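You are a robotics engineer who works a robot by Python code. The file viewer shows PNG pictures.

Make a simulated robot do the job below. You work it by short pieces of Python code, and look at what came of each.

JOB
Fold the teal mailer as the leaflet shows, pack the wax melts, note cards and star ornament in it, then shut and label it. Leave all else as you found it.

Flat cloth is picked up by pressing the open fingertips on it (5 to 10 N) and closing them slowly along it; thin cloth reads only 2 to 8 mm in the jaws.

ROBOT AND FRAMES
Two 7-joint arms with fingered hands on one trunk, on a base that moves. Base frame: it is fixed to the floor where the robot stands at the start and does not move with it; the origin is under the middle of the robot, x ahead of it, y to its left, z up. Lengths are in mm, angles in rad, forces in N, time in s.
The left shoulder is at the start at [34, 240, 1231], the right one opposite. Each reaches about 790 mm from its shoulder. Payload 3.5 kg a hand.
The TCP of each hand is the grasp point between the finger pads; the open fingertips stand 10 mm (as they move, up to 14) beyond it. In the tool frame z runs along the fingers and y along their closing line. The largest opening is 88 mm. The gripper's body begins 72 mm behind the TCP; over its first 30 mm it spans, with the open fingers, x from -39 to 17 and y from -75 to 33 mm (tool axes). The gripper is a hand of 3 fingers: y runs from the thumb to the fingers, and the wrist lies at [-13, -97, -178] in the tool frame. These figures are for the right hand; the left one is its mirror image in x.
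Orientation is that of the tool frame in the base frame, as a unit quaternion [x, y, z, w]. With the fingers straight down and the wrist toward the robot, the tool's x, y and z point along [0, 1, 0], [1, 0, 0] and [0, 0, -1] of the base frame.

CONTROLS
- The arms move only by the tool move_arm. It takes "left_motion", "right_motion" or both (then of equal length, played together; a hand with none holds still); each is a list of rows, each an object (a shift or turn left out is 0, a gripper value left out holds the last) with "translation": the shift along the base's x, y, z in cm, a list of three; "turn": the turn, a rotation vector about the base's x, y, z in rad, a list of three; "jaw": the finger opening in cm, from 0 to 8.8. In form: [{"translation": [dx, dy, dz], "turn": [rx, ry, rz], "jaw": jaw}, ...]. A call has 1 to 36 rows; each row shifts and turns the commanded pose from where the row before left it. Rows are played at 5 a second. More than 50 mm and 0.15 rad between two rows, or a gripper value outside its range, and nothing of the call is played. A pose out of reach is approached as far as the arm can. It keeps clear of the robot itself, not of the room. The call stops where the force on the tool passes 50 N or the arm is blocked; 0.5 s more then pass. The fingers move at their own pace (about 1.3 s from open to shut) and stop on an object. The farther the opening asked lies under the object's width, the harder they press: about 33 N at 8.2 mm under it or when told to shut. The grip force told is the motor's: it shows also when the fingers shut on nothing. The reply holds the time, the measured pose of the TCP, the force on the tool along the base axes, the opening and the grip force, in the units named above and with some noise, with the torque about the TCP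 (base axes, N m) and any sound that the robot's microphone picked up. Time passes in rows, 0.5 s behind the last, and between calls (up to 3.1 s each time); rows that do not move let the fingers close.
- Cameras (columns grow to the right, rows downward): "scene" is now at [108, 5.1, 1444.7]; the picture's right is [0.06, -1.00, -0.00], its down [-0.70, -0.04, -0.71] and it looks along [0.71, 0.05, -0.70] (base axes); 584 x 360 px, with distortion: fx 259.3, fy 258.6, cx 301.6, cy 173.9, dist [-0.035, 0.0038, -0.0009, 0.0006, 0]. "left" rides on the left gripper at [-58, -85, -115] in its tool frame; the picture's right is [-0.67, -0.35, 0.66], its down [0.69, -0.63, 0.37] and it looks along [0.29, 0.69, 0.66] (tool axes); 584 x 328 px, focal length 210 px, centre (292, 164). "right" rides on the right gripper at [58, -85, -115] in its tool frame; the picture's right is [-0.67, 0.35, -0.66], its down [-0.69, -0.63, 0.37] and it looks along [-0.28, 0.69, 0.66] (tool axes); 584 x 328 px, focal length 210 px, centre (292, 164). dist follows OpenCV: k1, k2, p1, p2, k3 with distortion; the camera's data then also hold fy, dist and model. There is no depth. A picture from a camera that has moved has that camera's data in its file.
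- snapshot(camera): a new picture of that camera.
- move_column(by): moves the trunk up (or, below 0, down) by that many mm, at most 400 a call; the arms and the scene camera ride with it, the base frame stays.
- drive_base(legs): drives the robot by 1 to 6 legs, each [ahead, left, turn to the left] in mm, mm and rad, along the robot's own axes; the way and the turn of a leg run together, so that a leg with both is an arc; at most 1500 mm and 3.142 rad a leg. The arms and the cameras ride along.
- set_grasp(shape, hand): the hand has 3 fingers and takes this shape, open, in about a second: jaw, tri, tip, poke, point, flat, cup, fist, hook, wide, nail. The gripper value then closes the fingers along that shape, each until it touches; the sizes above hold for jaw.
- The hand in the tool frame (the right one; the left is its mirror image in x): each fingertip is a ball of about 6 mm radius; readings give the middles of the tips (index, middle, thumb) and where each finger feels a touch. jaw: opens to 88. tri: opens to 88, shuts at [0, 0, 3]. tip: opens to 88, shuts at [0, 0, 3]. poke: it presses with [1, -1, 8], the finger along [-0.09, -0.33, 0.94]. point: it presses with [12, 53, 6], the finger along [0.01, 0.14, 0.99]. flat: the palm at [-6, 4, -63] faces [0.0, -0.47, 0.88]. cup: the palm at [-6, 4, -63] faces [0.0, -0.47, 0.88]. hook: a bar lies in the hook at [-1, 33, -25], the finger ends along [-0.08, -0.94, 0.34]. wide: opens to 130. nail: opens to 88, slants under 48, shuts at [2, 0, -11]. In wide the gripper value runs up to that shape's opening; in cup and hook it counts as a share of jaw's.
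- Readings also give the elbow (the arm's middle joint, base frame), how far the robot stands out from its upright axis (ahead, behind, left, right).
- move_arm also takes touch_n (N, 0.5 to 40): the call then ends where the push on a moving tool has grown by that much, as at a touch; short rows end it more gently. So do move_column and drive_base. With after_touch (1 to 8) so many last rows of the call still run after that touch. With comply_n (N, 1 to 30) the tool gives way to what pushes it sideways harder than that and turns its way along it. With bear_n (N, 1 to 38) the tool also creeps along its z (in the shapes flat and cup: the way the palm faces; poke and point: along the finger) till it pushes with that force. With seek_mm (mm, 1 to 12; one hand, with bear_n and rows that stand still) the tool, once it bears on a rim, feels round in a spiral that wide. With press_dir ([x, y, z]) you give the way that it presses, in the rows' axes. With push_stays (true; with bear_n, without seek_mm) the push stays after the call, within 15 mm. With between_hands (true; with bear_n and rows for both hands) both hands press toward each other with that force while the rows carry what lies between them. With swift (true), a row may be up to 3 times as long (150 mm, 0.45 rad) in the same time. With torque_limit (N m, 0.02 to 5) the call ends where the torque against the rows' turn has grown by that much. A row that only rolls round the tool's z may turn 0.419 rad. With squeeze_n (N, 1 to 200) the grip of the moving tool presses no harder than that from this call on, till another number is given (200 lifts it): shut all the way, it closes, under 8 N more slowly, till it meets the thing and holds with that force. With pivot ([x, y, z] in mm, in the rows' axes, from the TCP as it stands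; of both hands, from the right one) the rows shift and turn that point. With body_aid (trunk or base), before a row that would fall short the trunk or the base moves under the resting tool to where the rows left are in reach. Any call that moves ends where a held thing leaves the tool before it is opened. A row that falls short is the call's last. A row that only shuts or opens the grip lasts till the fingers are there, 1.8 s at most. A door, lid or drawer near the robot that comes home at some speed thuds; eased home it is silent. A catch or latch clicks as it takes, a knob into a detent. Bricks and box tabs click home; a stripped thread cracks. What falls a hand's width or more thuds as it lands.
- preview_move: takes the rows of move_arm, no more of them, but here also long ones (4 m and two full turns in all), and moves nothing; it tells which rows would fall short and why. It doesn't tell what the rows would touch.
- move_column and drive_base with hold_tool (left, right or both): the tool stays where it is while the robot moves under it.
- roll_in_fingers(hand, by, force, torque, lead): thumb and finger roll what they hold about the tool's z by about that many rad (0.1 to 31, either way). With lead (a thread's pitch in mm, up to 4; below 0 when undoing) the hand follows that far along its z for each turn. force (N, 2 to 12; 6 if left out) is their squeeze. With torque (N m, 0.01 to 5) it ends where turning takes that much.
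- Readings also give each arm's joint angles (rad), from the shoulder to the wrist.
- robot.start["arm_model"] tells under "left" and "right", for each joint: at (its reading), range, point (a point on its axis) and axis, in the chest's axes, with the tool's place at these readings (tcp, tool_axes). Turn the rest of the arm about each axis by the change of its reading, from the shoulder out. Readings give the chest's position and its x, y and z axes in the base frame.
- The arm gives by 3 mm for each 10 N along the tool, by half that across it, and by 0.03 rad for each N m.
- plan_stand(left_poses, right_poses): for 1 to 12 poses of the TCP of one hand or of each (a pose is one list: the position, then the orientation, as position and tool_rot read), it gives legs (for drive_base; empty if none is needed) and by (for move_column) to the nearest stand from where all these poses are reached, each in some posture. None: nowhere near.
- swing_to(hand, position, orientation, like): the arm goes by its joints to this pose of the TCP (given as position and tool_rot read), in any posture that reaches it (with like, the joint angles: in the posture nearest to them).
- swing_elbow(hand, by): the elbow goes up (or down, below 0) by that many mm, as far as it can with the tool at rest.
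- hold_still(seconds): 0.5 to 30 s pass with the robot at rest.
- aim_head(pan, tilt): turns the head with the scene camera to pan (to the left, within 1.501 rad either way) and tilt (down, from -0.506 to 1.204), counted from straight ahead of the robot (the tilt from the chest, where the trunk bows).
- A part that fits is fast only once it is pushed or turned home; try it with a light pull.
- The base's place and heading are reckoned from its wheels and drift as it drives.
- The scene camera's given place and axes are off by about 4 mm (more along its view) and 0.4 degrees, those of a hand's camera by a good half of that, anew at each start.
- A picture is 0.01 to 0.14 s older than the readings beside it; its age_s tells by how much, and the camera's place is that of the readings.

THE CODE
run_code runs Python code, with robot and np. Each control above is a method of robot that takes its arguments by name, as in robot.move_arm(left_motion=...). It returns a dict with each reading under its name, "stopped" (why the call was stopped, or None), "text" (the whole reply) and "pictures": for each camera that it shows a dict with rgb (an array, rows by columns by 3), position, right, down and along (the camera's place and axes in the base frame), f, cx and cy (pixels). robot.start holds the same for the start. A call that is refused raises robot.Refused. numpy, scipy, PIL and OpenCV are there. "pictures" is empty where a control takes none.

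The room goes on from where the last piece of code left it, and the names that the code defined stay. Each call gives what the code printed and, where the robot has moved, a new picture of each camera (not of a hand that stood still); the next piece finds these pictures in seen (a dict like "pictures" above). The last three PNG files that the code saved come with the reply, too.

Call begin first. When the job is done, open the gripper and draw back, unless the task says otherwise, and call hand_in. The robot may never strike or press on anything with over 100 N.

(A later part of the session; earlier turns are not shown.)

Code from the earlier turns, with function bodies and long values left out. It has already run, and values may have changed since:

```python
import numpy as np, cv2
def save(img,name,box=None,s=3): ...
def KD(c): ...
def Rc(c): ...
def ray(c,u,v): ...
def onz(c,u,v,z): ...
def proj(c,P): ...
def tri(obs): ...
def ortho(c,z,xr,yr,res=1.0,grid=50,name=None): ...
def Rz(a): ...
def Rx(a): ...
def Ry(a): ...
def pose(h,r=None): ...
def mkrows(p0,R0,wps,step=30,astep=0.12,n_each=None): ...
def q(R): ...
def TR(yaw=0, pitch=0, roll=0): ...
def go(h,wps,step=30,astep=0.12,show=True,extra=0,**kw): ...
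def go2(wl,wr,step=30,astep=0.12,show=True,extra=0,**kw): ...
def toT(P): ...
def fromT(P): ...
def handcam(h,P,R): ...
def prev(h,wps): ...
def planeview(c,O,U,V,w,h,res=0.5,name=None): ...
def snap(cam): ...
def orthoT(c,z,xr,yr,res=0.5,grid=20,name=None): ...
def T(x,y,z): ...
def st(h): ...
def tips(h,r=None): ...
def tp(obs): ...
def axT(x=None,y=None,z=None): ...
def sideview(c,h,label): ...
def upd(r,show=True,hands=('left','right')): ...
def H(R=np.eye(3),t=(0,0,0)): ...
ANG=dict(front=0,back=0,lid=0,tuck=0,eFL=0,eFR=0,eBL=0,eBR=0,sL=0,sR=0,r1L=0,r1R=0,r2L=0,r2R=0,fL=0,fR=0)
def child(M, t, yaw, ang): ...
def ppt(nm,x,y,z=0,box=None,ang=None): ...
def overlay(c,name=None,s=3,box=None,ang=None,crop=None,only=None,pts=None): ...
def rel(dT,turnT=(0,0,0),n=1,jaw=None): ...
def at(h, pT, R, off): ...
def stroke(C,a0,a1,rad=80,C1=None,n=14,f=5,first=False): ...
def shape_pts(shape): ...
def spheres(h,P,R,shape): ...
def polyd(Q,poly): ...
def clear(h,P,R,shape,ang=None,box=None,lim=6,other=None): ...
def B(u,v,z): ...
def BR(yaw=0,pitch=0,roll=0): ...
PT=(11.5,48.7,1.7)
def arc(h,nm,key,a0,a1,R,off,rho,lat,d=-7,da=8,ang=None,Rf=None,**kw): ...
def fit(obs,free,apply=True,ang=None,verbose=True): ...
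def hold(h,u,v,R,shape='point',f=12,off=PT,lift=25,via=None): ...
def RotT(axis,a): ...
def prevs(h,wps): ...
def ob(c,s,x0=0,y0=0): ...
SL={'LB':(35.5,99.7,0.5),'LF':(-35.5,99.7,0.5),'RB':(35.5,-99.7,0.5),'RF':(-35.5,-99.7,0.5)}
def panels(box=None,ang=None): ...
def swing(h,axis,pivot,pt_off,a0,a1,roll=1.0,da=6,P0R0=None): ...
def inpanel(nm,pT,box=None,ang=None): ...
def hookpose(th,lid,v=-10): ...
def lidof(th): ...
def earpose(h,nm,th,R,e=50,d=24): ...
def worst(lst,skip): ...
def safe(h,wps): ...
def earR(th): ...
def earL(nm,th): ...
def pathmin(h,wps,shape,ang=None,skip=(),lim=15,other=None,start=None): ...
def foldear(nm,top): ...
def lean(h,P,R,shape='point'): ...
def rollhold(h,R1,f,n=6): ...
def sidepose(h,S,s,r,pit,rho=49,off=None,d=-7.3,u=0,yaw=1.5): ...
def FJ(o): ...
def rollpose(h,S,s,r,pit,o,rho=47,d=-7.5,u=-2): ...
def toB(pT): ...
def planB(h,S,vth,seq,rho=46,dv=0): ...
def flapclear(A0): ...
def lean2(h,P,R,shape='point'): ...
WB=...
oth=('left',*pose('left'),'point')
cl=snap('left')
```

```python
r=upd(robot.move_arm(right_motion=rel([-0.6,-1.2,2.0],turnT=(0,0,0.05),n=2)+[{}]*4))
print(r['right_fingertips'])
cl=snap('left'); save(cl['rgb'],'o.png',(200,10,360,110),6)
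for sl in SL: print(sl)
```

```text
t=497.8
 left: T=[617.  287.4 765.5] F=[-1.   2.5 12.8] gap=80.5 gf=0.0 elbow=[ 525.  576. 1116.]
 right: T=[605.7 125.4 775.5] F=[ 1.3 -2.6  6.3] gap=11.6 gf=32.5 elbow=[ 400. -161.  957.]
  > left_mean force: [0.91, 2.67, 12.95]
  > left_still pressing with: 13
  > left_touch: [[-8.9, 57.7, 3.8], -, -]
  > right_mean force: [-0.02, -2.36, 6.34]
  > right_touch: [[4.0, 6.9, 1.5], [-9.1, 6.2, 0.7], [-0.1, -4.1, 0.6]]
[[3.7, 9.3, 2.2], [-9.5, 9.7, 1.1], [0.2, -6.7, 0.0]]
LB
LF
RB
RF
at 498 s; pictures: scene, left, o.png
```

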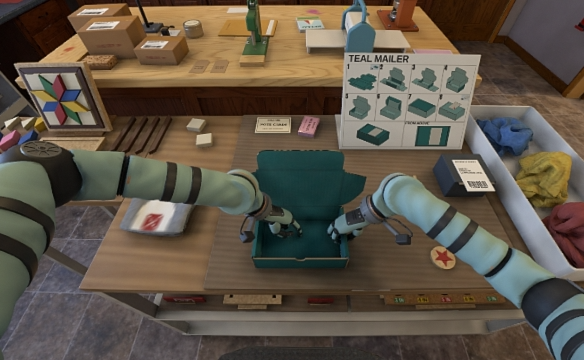

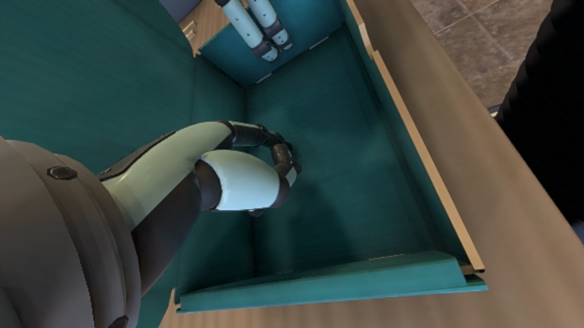

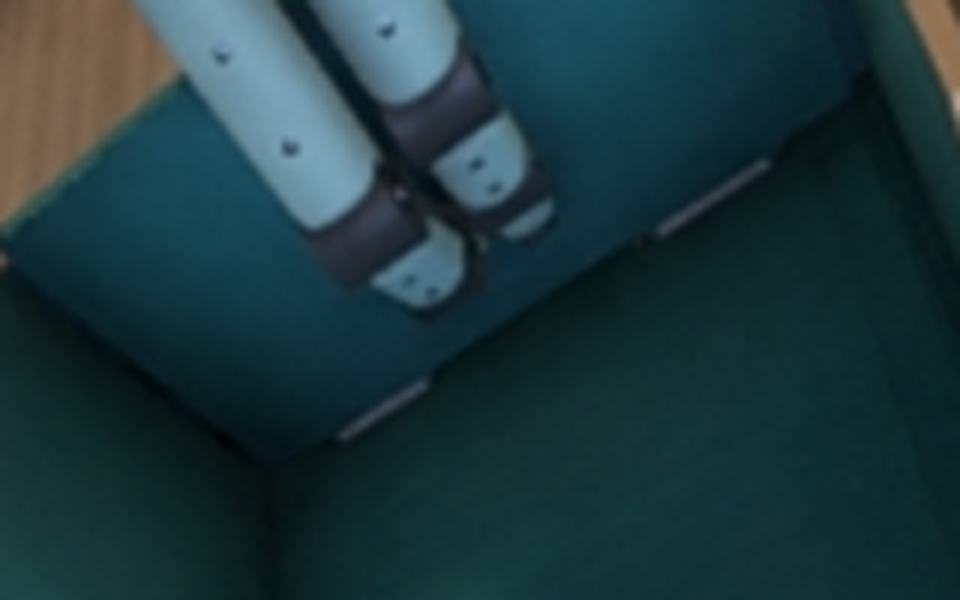

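```python
print(SL)
for (u_,v_) in ((342,438),(428,383),(660,232),(770,163),(268,468),(865,78)):
    for z in (751,753):
        print((u_,v_),z,toB(toT(onz(cl,200+u_/6,10+v_/6,z))).round(1),end=' | ')
    print()
for (u_,v_) in ((368,258),(404,253)):
    print('left tab',toB(toT(onz(cl,u_,v_,751))).round(1))
cr=snap('right'); overlay(cr,'o2.png',4,crop=(180,20,420,280),ang=dict(sR=90,r1R=90,r2R=90),only=['base','sR','front'])
```

```text
{'LB': (35.5, 99.7, 0.5), 'LF': (-35.5, 99.7, 0.5), 'RB': (35.5, -99.7, 0.5), 'RF': (-35.5, -99.7, 0.5)}
(342, 438) 751 [  47.1 -100.6    2. ] | (342, 438) 753 [ 45.7 -97.9   4. ] | 
(428, 383) 751 [  26.1 -100.3    2. ] | (428, 383) 753 [ 25.  -97.6   4. ] | 
(660, 232) 751 [ -24.1 -100.3    2. ] | (660, 232) 753 [-24.5 -97.5   4. ] | 
(770, 163) 751 [-44.8 -99.7   2. ] | (770, 163) 753 [-45. -97.   4.] | 
(268, 468) 751 [  66.2 -105.5    2. ] | (268, 468) 753 [  64.5 -102.7    4. ] | 
(865, 78) 751 [ -62.9 -104.6    2. ] | (865, 78) 753 [ -62.8 -101.8    4. ] | 
left tab [-22.2 101.    2. ]
left tab [-43.1 101.5   2. ]
at 498 s; pictures: o2.png
```

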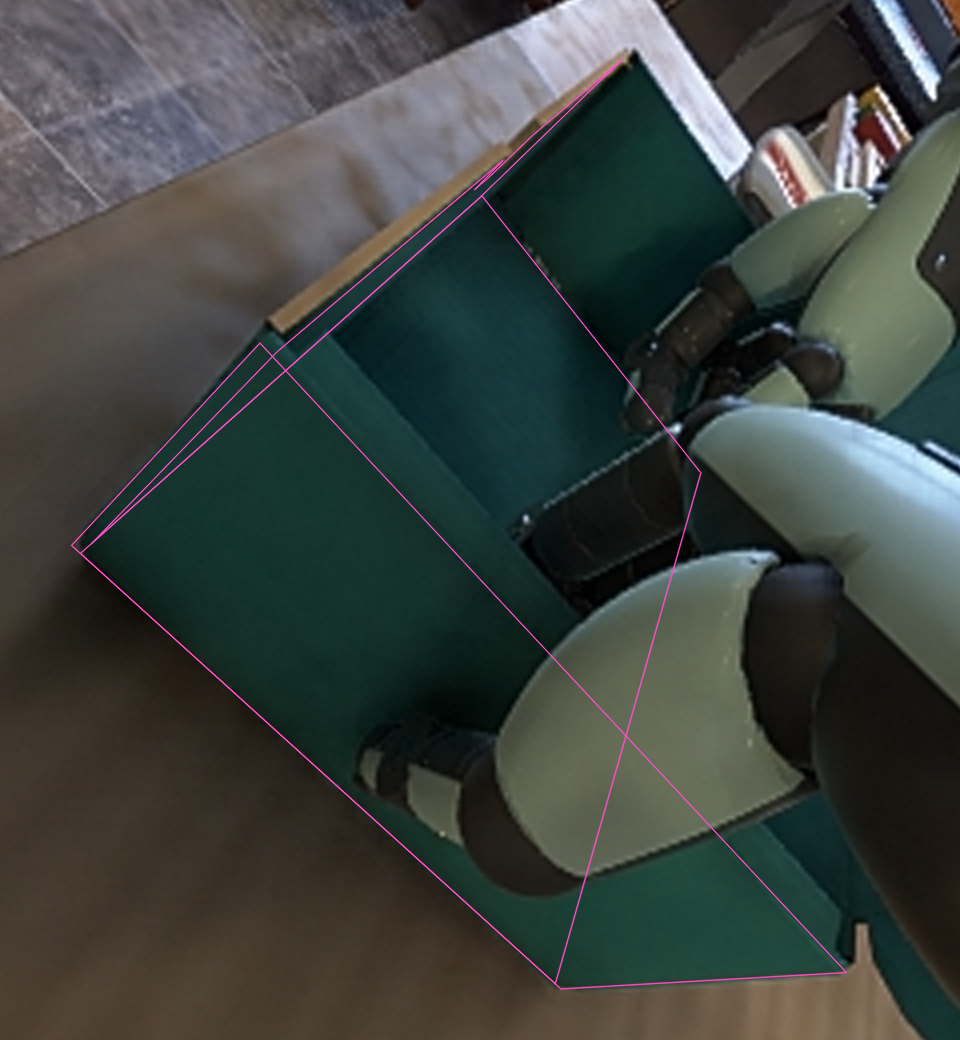

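```python
r=upd(robot.move_arm(right_motion=[{}]*8,bear_n=14,press_dir=[0,0,-1]))
r=upd(robot.move_arm(right_motion=[{'jaw':1.6}]+[{}]*3))
cl=snap('left'); save(cl['rgb'],'o.png',(200,10,360,110),6)
```

```text
t=499.6
 left: T=[616.6 287.3 765.6] F=[ 0.2  2.7 13.3] gap=80.5 gf=0.0 elbow=[ 525.  576. 1116.]
 right: T=[605.7 125.5 774.8] F=[-0.2 -4.8 14. ] gap=11.6 gf=32.9 elbow=[ 402. -158.  958.]
  > left_mean force: [0.66, 2.7, 12.93]
  > left_still pressing with: 13
  > left_touch: [[-8.7, 57.4, 4.3], -, -]
  > right_mean force: [0.08, -3.92, 12.85]
  > right_touch: [[3.8, 5.9, 2.0], [-8.8, 6.2, -0.2], [0.3, -3.6, -0.1]]
t=502.2
 left: T=[616.9 287.4 765.4] F=[-0.5  1.9 12.4] gap=80.5 gf=0.0 elbow=[ 525.  576. 1116.]
 right: T=[604.4 126.3 775.9] F=[ 0.   0.4 -0.6] gap=15.5 gf=0.0 elbow=[ 406. -158.  959.]
  > left_mean force: [-0.01, 3.11, 13.02]
  > left_still pressing with: 13
  > left_touch: [[-8.7, 58.7, 3.9], -, -]
  > right_mean force: [-0.21, -0.19, 0.39]
  > right_touch: [[5.6, 5.8, 3.0], -, [1.1, -3.8, 0.3]]
  > heard: click, click
at 502 s; pictures: scene, right, o.png
```

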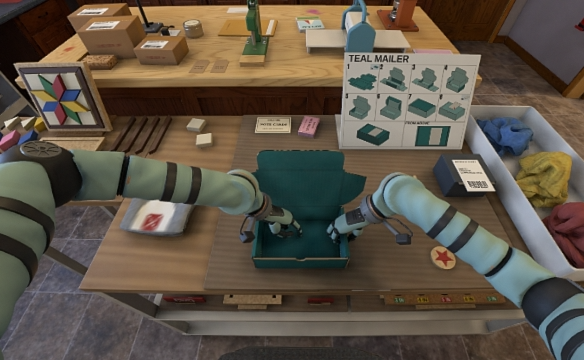

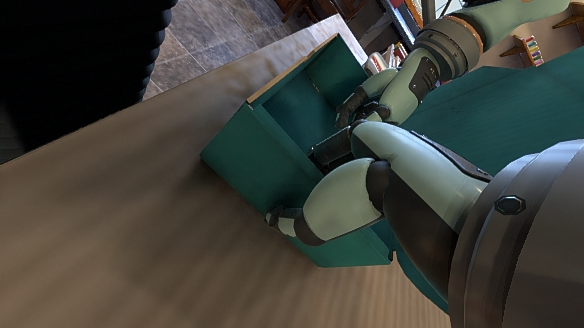

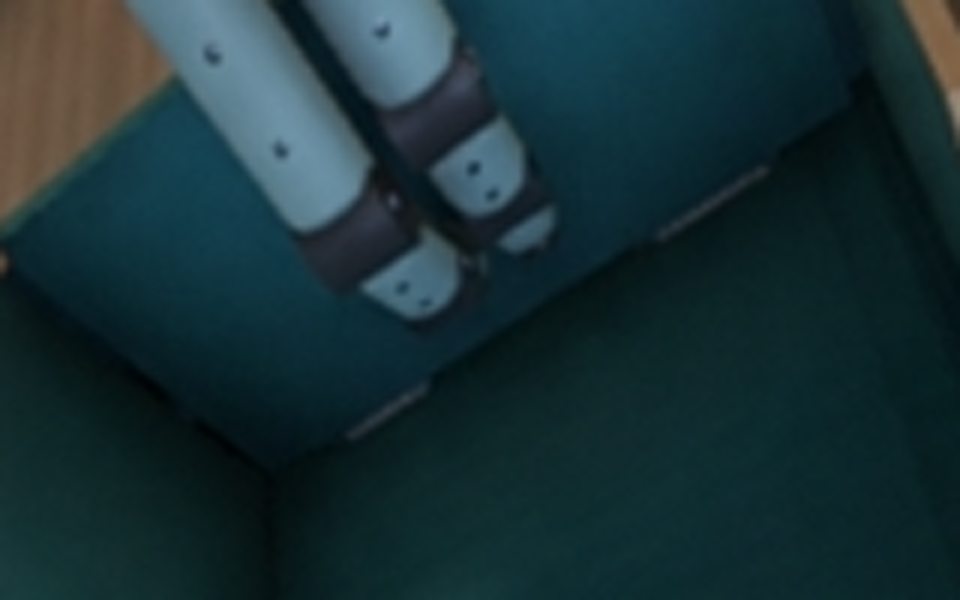

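```python
ANG.update(sR=90,r1R=90,r2R=90)
r=upd(robot.move_arm(right_motion=[{'jaw':3.2}]+[{}]*2),False)
Pr,Rr=pose('right')
W=[(Pr+fromT([0,2,65]),Rr,32),(T(*B(-20,-170,130)),BR(1.3,0.2),32)]
print(pathmin('right',W,('jaw',32))); safe('right',W); r=go('right',W,step=20)
c=snap('scene'); cr=snap('right'); cl=snap('left')
overlay(c,'o1.png',4,crop=(210,120,460,300)); overlay(cr,'o2.png',2); save(cl['rgb'],'o.png',(170,0,400,130),4)
```

```text
> left_still pressing with: 13
{'eFR': ('idx2', 13.1, 0), 'sR': ('th3', 9.9, 0), 'r1R': ('th3', 9.9, 0), 'r2R': ('idx1', 12.1, 0)}
  > left_still pressing with: 13
t=505.7
 right: T=[593.4  57.5 871.6] F=[0.1 0.3 0.4] gap=31.6 gf=0.0 elbow=[ 341. -235.  995.]
  > left_still pressing with: 13
  > left_touch: [[-9.3, 58.7, 3.5], -, -]
at 506 s; pictures: scene, right, o1.png, o2.png, o.png
```

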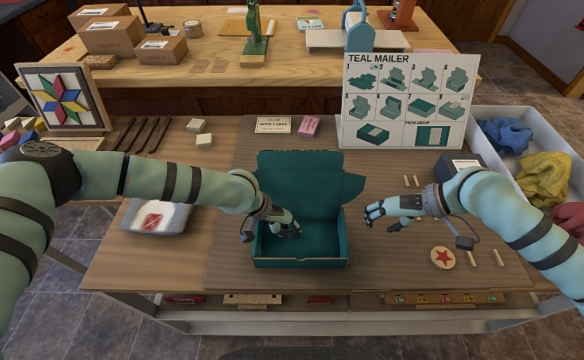

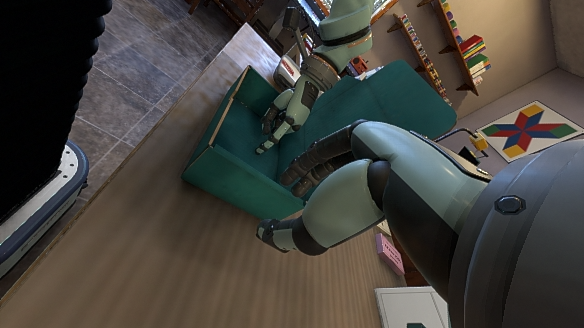

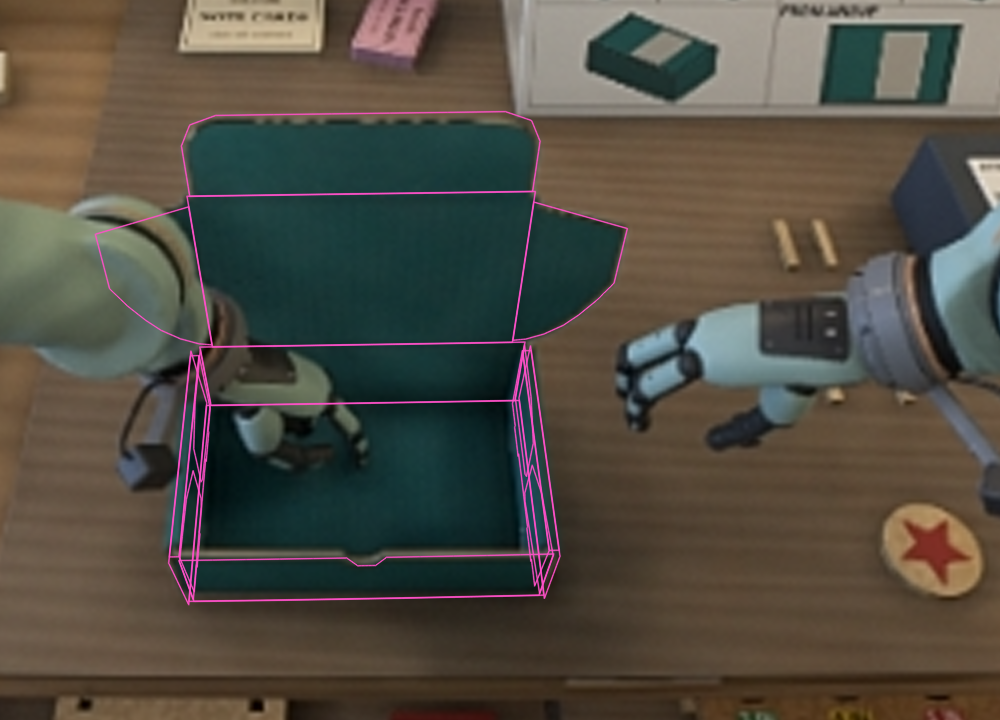

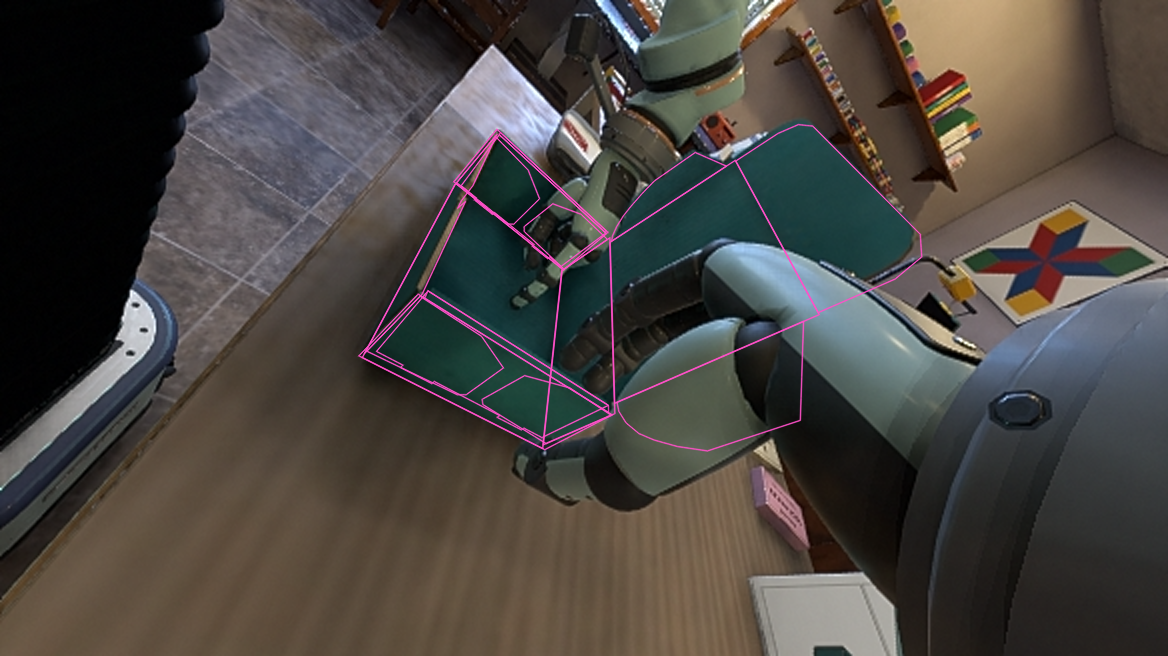

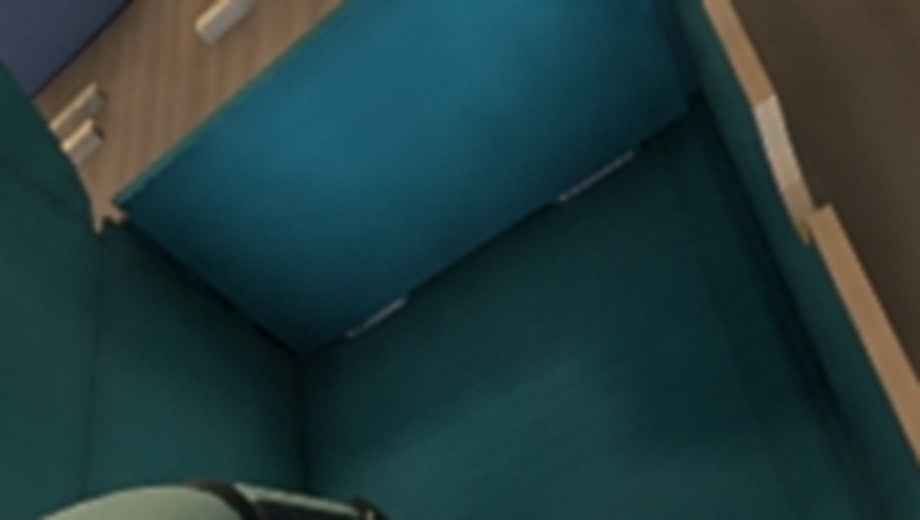

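```python
ANG.update(back=86,lid=0.5,fR=3)
def flappose(h,S,th,lid,R,e=44,d=68,off=PT,dz=-7.0):
    A={'f'+S:th,'lid':lid}
    p=ppt('f'+S,e,d if S=='R' else -d,dz,ang=A)
    return (at(h,p,R,off),R),A
oth=('left',*pose('left'),'point')
def flapseq(h,S,ths,pit=0.45,y0=1.75,y1=1.3):
    sg=1 if S=='R' else -1; out=[]
    for th in ths:
        lid=0.5+6*np.cos(np.radians(th))*min(1,max(th,0)/18)
        yaw=y0+(y1-y0)*np.clip((th-30)/100,0,1)
        (P,R),A=flappose(h,S,th,lid,BR(sg*yaw,pit)); out.append((P,R,A))
    return out
FS=flapseq('right','R',[-14,0,10,20,30,45,60,75,90,105,115,125,135,142])
for P,R,A in FS: print(A['fR'],round(A['lid'],1),toB(toT(P+R@np.array(PT))).round(1),clear('right',P,R,'point',A,lim=5,other=oth),toT(P+R@np.array([-13,-97,-178])).round())
print(prevs('right',[(P,R) for P,R,A in FS]))
print(clear('left',*pose('left'),'point',lim=25))
```

```text
-14 0.5 [  93.1 -136.5  132.2] [('fR', 'idx2', -0.8), ('fR', 'idx3', -0.8)] [ 768. -107.  980.]
0 0.5 [  82.6 -139.5  132.8] [('fR', 'idx2', 1.7), ('fR', 'idx3', -0.0)] [ 758. -110.  980.]
10 3.8 [  71.  -140.   133.3] [('fR', 'idx2', 3.9), ('fR', 'idx3', -0.0)] [ 746. -111.  981.]
20 6.1 [  60.5 -139.2  133. ] [('fR', 'idx3', -0.0)] [ 736. -111.  980.]
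30 5.7 [  53.6 -137.1  132.8] [('fR', 'idx3', -0.0)] [ 729. -109.  980.]
45 4.7 [  44.5 -131.6  133. ] [('fR', 'idx3', -0.0)] [ 706. -107.  980.]
60 3.5 [  37.5 -123.6  133.6] [('fR', 'idx3', -0.0)] [ 685. -102.  981.]
75 2.1 [  33.1 -113.6  134.7] [('fR', 'idx3', -0.0)] [667. -94. 982.]
90 0.5 [  31.7 -102.5  135.9] [('fR', 'idx3', 0.0)] [651. -84. 983.]
105 -1.1 [ 33.3 -90.9 137. ] [('fR', 'idx3', 0.0)] [638. -73. 984.]
115 -2.0 [ 36.1 -83.2 137.5] [('fR', 'idx3', 0.0)] [631. -65. 985.]
125 -2.9 [ 40.  -76.  137.7] [('fR', 'idx3', 0.0)] [625. -56. 985.]
135 -3.7 [ 44.9 -69.3 137.6] [('fR', 'idx3', 0.0)] [626. -49. 985.]
142 -4.2 [ 49.  -65.1 137.3] [('fR', 'idx3', 0.0)] [630. -45. 985.]
every row is in reach
[('base', 'idx2', 12.7), ('base', 'idx3', -0.4), ('back', 'mid1', 24.2), ('back', 'palm', 23.2), ('lid', 'mid1', 23.1), ('lid', 'palm', 20.4), ('lid', 'wrist', 15.9), ('fL', 'wrist', 15.9), ('r1L', 'th1', 23.5), ('r2L', 'th1', 23.5), ('table', 'idx2', 14.7), ('table', 'idx3', 1.6)]
at 506 s; pictures: scene
```

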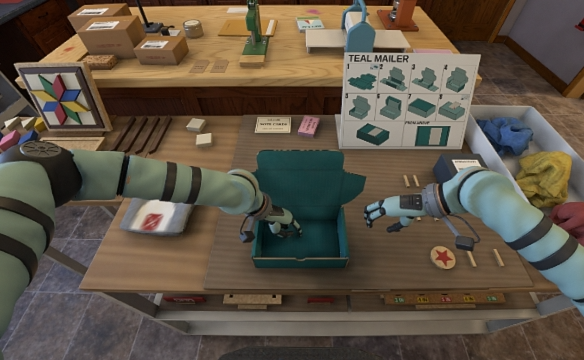

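```python
upd(robot.set_grasp(shape='point',hand='right'),False)
P0_,R0_,_=FS[0]
app=[(at('right',B(20,-180,140),BR(1.5,0.45),PT),BR(1.5,0.45)),(at('right',B(98,-178,135),R0_,PT),R0_),(at('right',B(96,-139,133),R0_,PT),R0_)]
print(pathmin('right',app,'point',other=oth)); safe('right',app)
r=go('right',app,step=25)
r=go('right',[(P,R) for P,R,A in FS[1:9]],step=7,astep=0.06,extra=3)
c=snap('scene'); cr=snap('right')
A=dict(fR=90)
overlay(c,'o1.png',4,crop=(210,120,460,300),ang=A); overlay(cr,'o2.png',2,ang=A)
```

```text
> left_still pressing with: 13
{}
  > left_still pressing with: 13
t=509.5
 right: T=[726.   50.1 863.8] F=[0.2 0.  0.3] gap=80.9 gf=0.1 elbow=[ 480. -120. 1020.]
  > left_still pressing with: 13
  > left_touch: [[-8.6, 59.0, 3.7], -, -]
  > left_still pressing with: 13
  > the left wrist leant on something, up to 5 N
t=513.4
 right: T=[649.7  80.3 863.3] F=[-0.9 -4.1 -1.9] gap=0.0 gf=0.0 elbow=[ 376. -177.  956.]
  > left_mean force: [-0.28, 1.08, 12.3]
  > left_still pressing with: 13
  > left_touch: [[-9.9, 58.0, 3.7], -, -]
  > right_mean force: [-0.95, -3.39, -1.29]
  > right_touch: [[9.1, 58.9, 3.4], -, -]
  > the left wrist leant on something, up to 5 N
at 513 s; pictures: scene, right, left, o1.png, o2.png
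```

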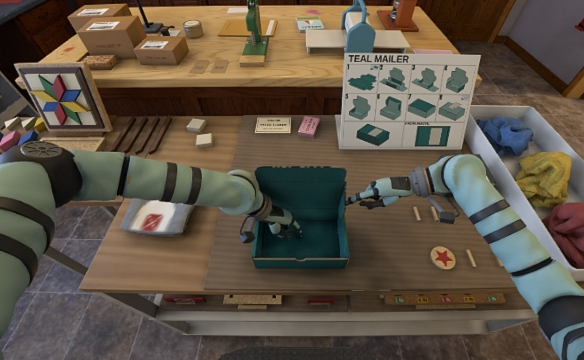

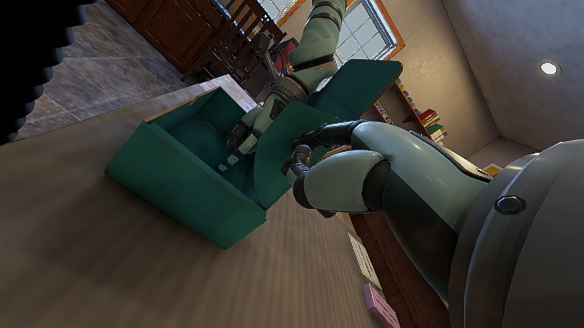

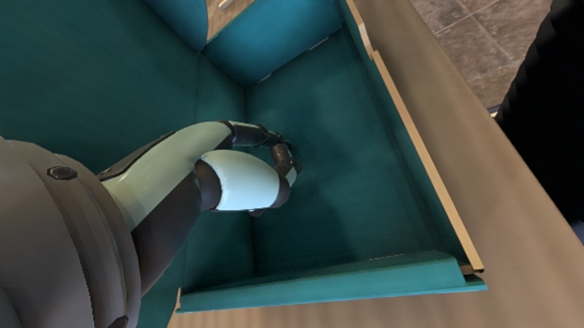

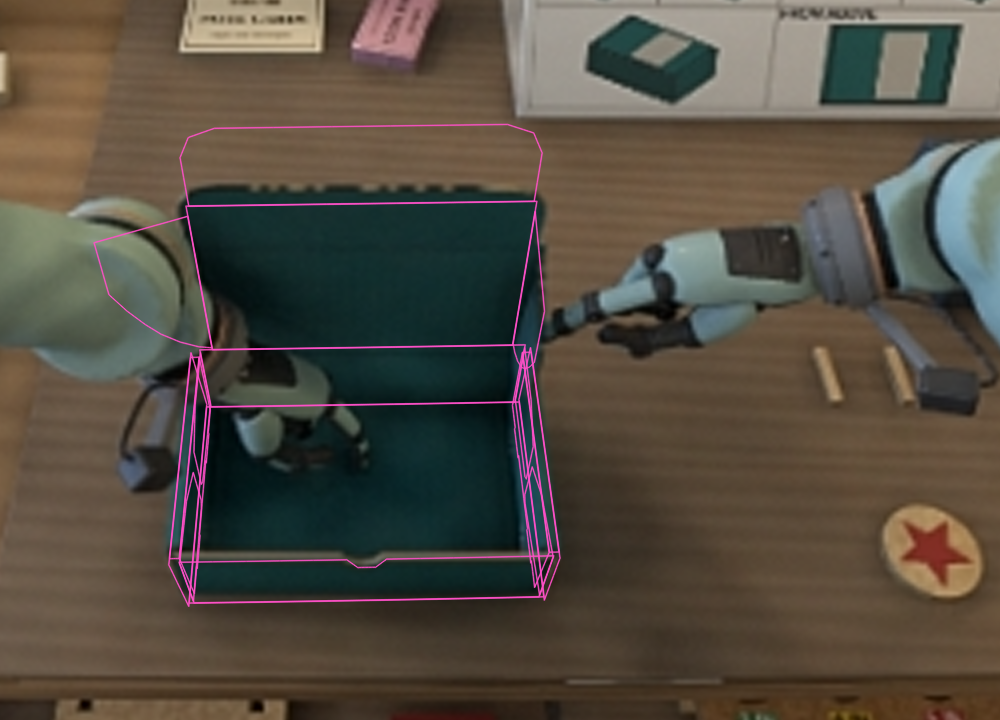

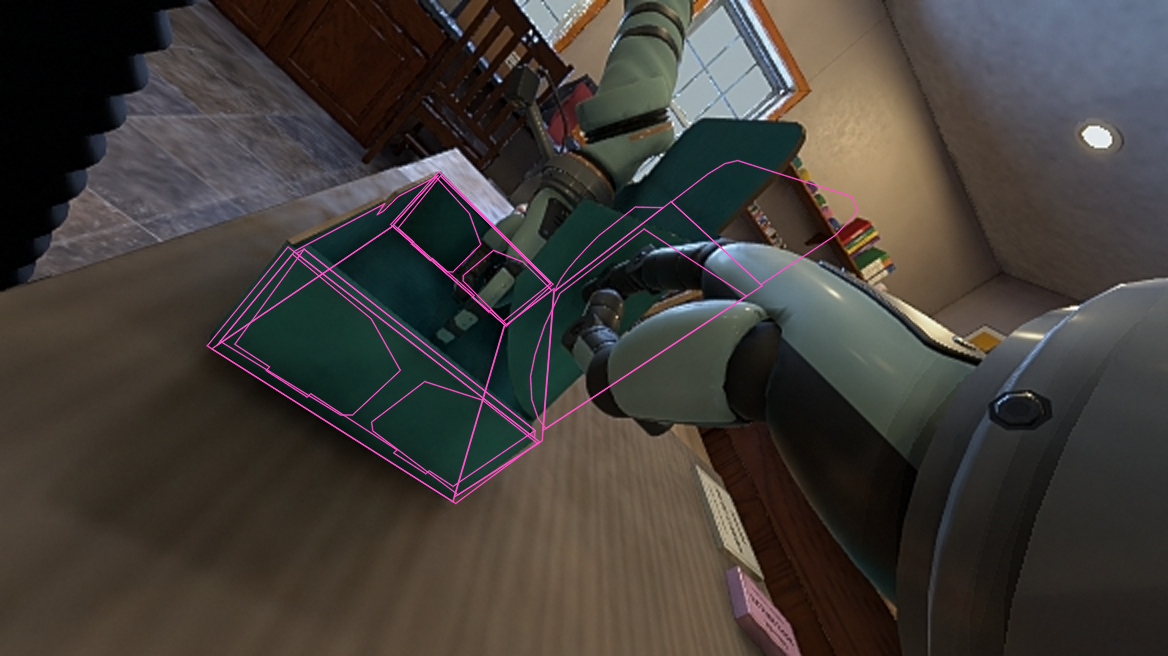

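```python
Pr,Rr=pose('right')
r=go('right',[(Pr+fromT([8,-15,0]),Rr),(Pr+fromT([14,-45,0]),Rr)],step=8,extra=2)
c=snap('scene'); cr=snap('right')
A=dict(fR=57,lid=2)
overlay(c,'o1.png',4,crop=(210,120,460,300),ang=A); overlay(cr,'o2.png',2,ang=A)
```

```text
> left_still pressing with: 13
t=515.5
 right: T=[663.9  34.8 864.4] F=[-0.1  0.3  0. ] gap=0.0 gf=0.1 elbow=[ 380. -187.  967.]
  > left_mean force: [-0.22, 0.76, 12.65]
  > left_still pressing with: 13
  > left_touch: [[-8.7, 57.9, 3.9], -, -]
  > right_mean force: [0.33, -0.21, -0.1]
at 516 s; pictures: scene, right, left, o1.png, o2.png
```

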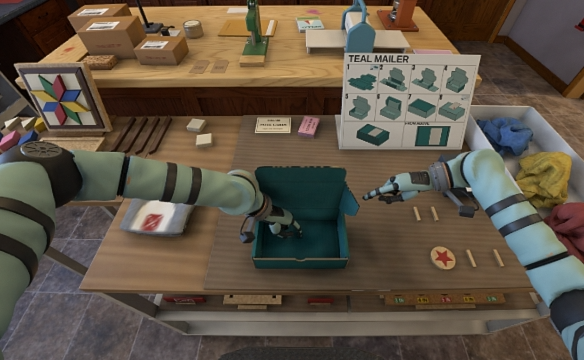

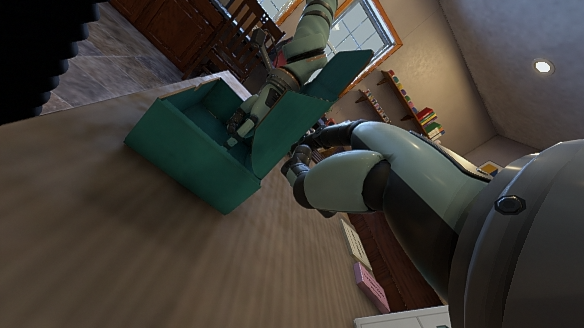

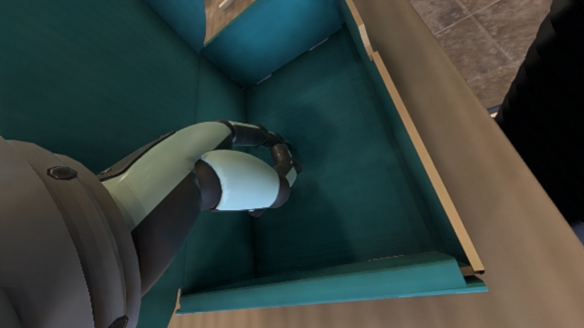

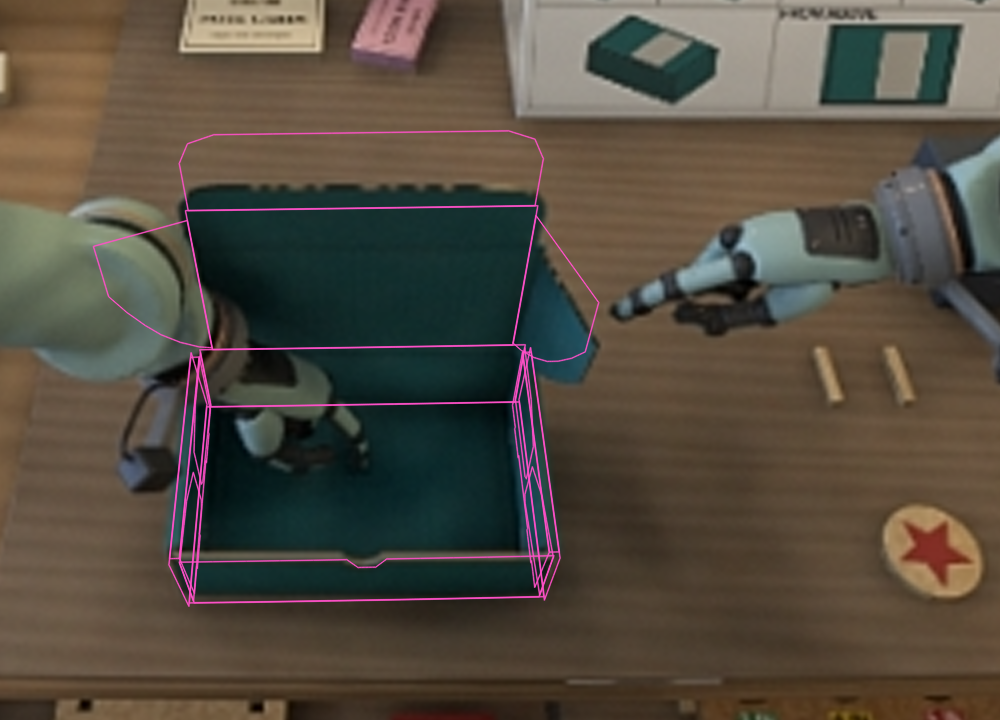

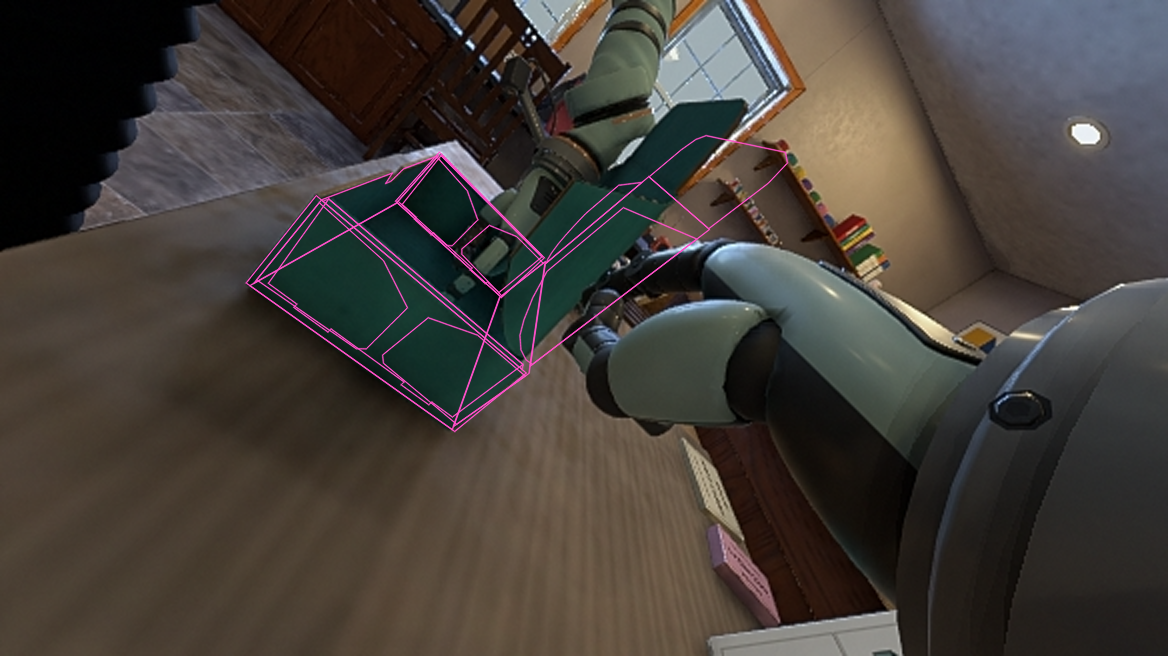

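```python
o=ob(c,4,210,120); o2=ob(cr,2)
obs=[o('fR',(55,104),600,345),o('fR',(55,58),582,382),o('tuck',(56,0),363,186),o2('fR',(55,104),578,182),o2('fR',(0,123),667,203),o2('tuck',(54,-80),745,100),o2('back',(64.5,-103.5),527,372)]
b,a=fit(obs,['back','lid','tuck','fR'],apply=False,ang=dict(fR=57,lid=12))
overlay(c,'o1.png',4,crop=(210,120,460,300),ang=a); overlay(cr,'o2.png',4,ang=a,crop=(190,20,420,230))
print(clear('left',*pose('left'),'point',a,lim=10))
```

```text
{'back': 88.3, 'lid': 9.9, 'tuck': 1.3, 'fR': 58.8} res [0.3 0.6 1.1 1.8 1.3 1.1 1.2]
[('base', 'idx3', -0.1), ('lid', 'wrist', -3.8), ('fL', 'wrist', -6.9), ('tuck', 'wrist', 0.1), ('table', 'idx3', 1.9)]
at 516 s; pictures: o1.png, o2.png
```

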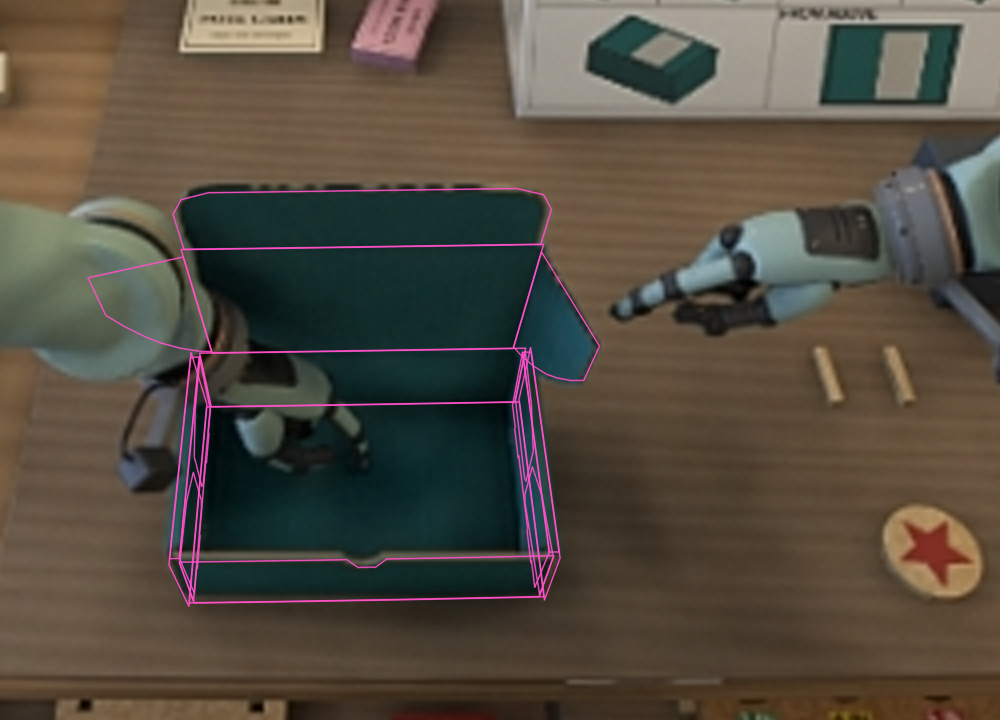

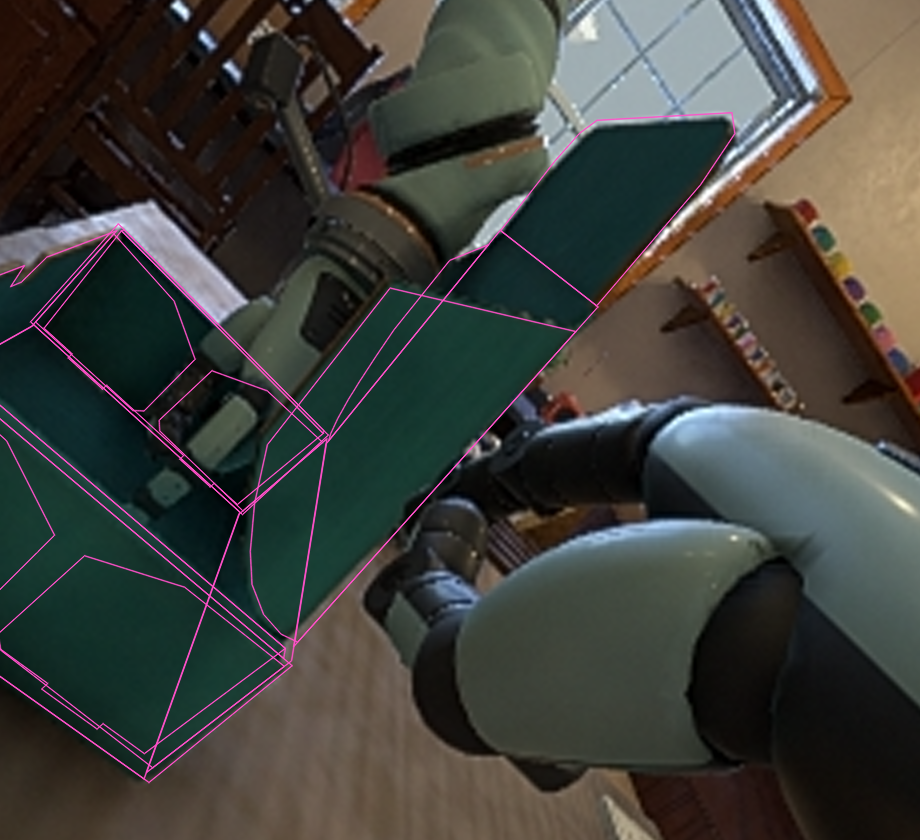

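```python
ANG.update(back=88,lid=9.9,fR=58.8,tuck=1)
RH2=BR(-1.05,-0.2,0.05)
print(clear('left',at('left',B(15,10,7),RH2,PT),RH2,'point',lim=20))
r=rollhold('left',RH2,13)
c=snap('scene'); cr=snap('right')
overlay(c,'o1.png',4,crop=(210,120,460,300)); overlay(cr,'o2.png',4,crop=(190,20,420,230))
```

```text
[('base', 'idx2', 12.4), ('base', 'idx3', -1.0), ('table', 'idx2', 14.4), ('table', 'idx3', 1.0)]
t=518.0
 left: T=[610.4 283.1 768.8] F=[-1.3 -1.2 12.4] gap=80.5 gf=0.0 elbow=[ 524.  577. 1114.]
  > left_mean force: [-1.3, 0.3, 13.12]
  > left_still pressing with: 13
  > left_touch: [[-14.8, 56.3, 4.9], -, -]
  > right_mean force: [-0.12, 0.0, -0.32]
at 518 s; pictures: scene, left, o1.png, o2.png
```

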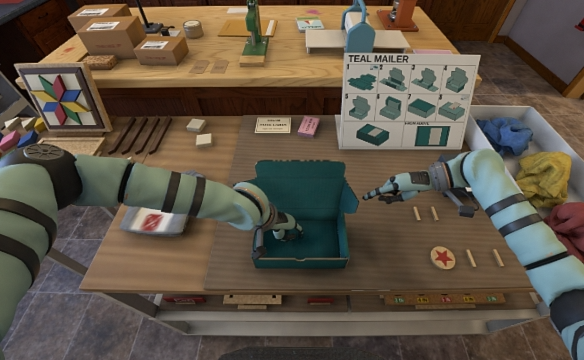

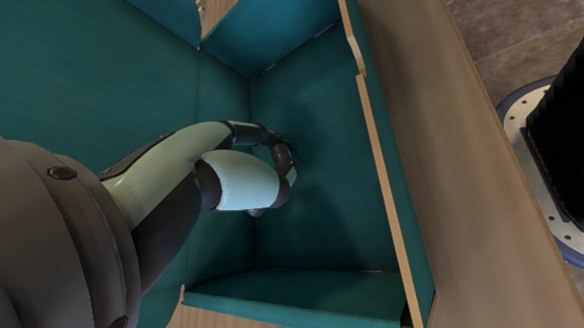

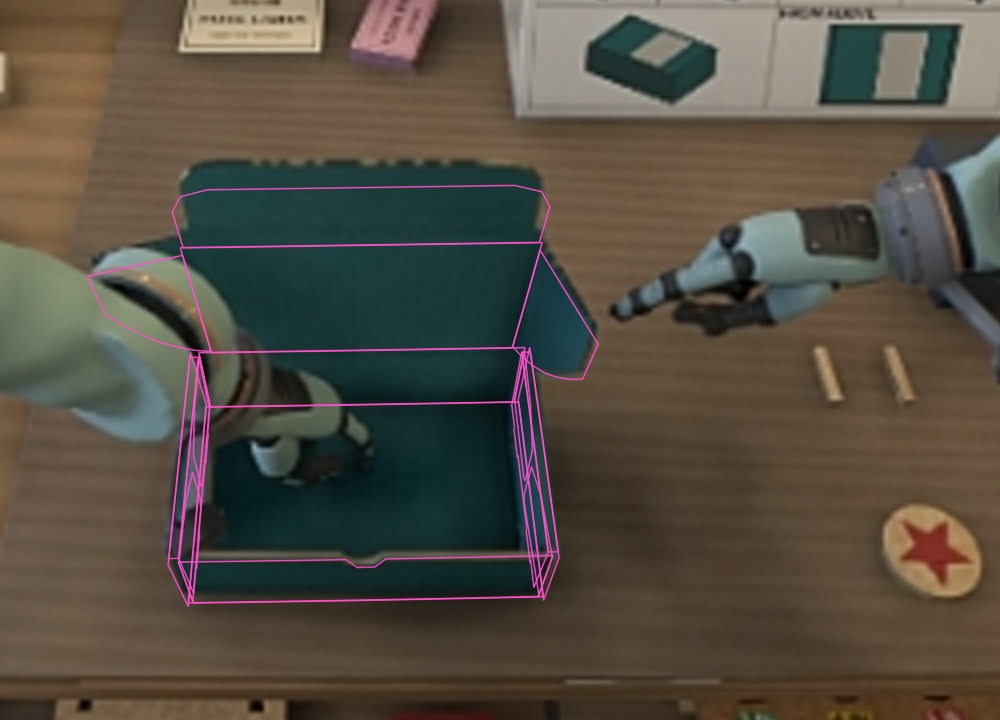

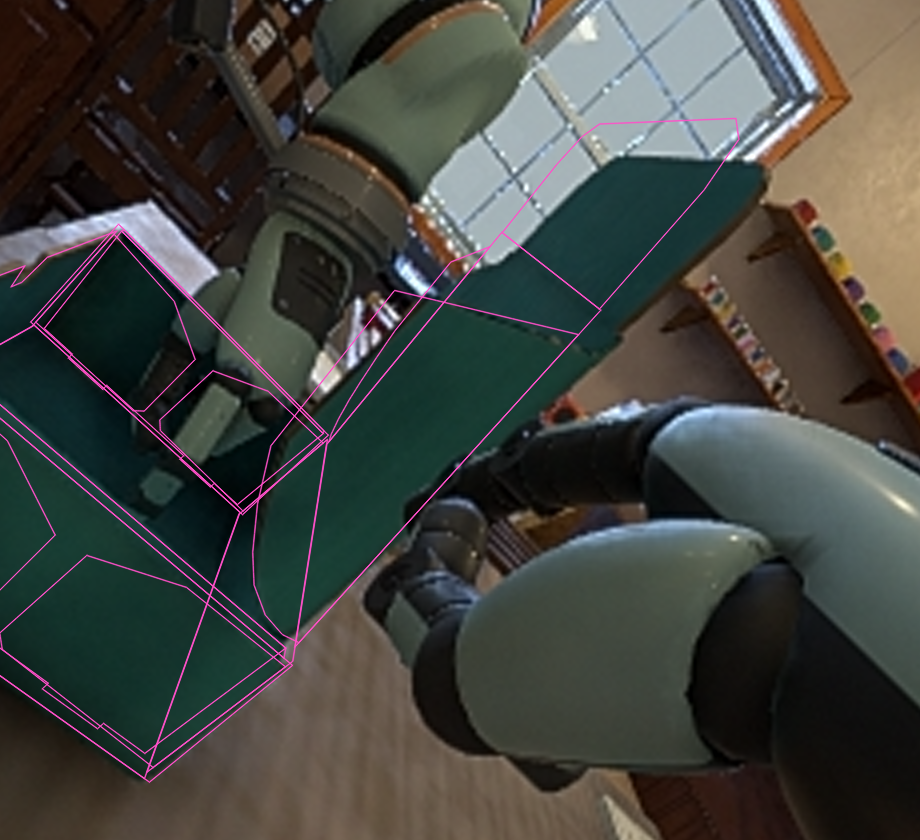

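```python
o=ob(c,4,210,120); o2=ob(cr,4,190,20)
obs=[o('fR',(55,104),598,328),o('fR',(55,58),580,375),o('tuck',(56,0),363,160),o2('fR',(55,104),415,305),o2('fR',(0,123),597,352),o2('tuck',(54,-80),765,172),o2('back',(64.5,-103.5),292,662)]
fit(obs,['back','lid','tuck','fR'])
l0=ANG['lid']
W=[]
for th,yaw,dl in [(50,1.6,0),(62,1.6,0),(75,1.55,0),(90,1.5,0),(105,1.42,-1),(115,1.37,-2),(125,1.33,-3),(135,1.3,-4)]:
    (P,R),A=flappose('right','R',th,l0+dl,BR(yaw,0.45),e=45); W.append((P,R)); print(th,toB(toT(P+R@np.array(PT))).round(1),clear('right',P,R,'point',A,lim=5,other=('left',*pose('left'),'point')))
safe('right',W); WFR=W
r=go('right',W,step=7,astep=0.06,extra=3)
c=snap('scene'); cr=snap('right'); A=dict(fR=135,lid=l0-4)
overlay(c,'o1.png',4,crop=(210,120,460,300),ang=A); overlay(cr,'o2.png',2,ang=A)
```

```text
{'back': 86.7, 'lid': 8.8, 'tuck': -5.3, 'fR': 58.7} res [1.2 1.1 0.9 1.2 0.7 2.  1. ]
50 [  34.3 -129.8  130.2] [('fR', 'idx3', -0.0)]
62 [  27.8 -122.8  129.6] [('fR', 'idx3', -0.0)]
75 [  22.6 -113.9  129. ] [('fR', 'idx3', -0.0)]
90 [  19.3 -102.5  128.7] [('fR', 'idx3', 0.0)]
105 [ 20.2 -90.6 129.6] [('fR', 'idx3', 0.0)]
115 [ 22.8 -82.8 130.6] [('fR', 'idx3', 0.0)]
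125 [ 26.8 -75.4 131.5] [('fR', 'idx3', 0.0)]
135 [ 32.1 -68.6 132.4] [('fR', 'idx3', 0.0)]
  > left_still pressing with: 13
t=522.6
 right: T=[641.1 114.2 861.9] F=[-0.8 -1.8  0.1] gap=80.6 gf=0.1 elbow=[ 354. -168.  938.]
  > left_mean force: [-1.11, 0.51, 13.04]
  > left_still pressing with: 13
  > left_touch: [[-15.2, 56.6, 4.0], -, -]
  > right_mean force: [-1.37, -1.42, 0.62]
  > right_touch: [[7.9, 58.5, 3.1], -, -]
at 523 s; pictures: scene, right, o1.png, o2.png
```

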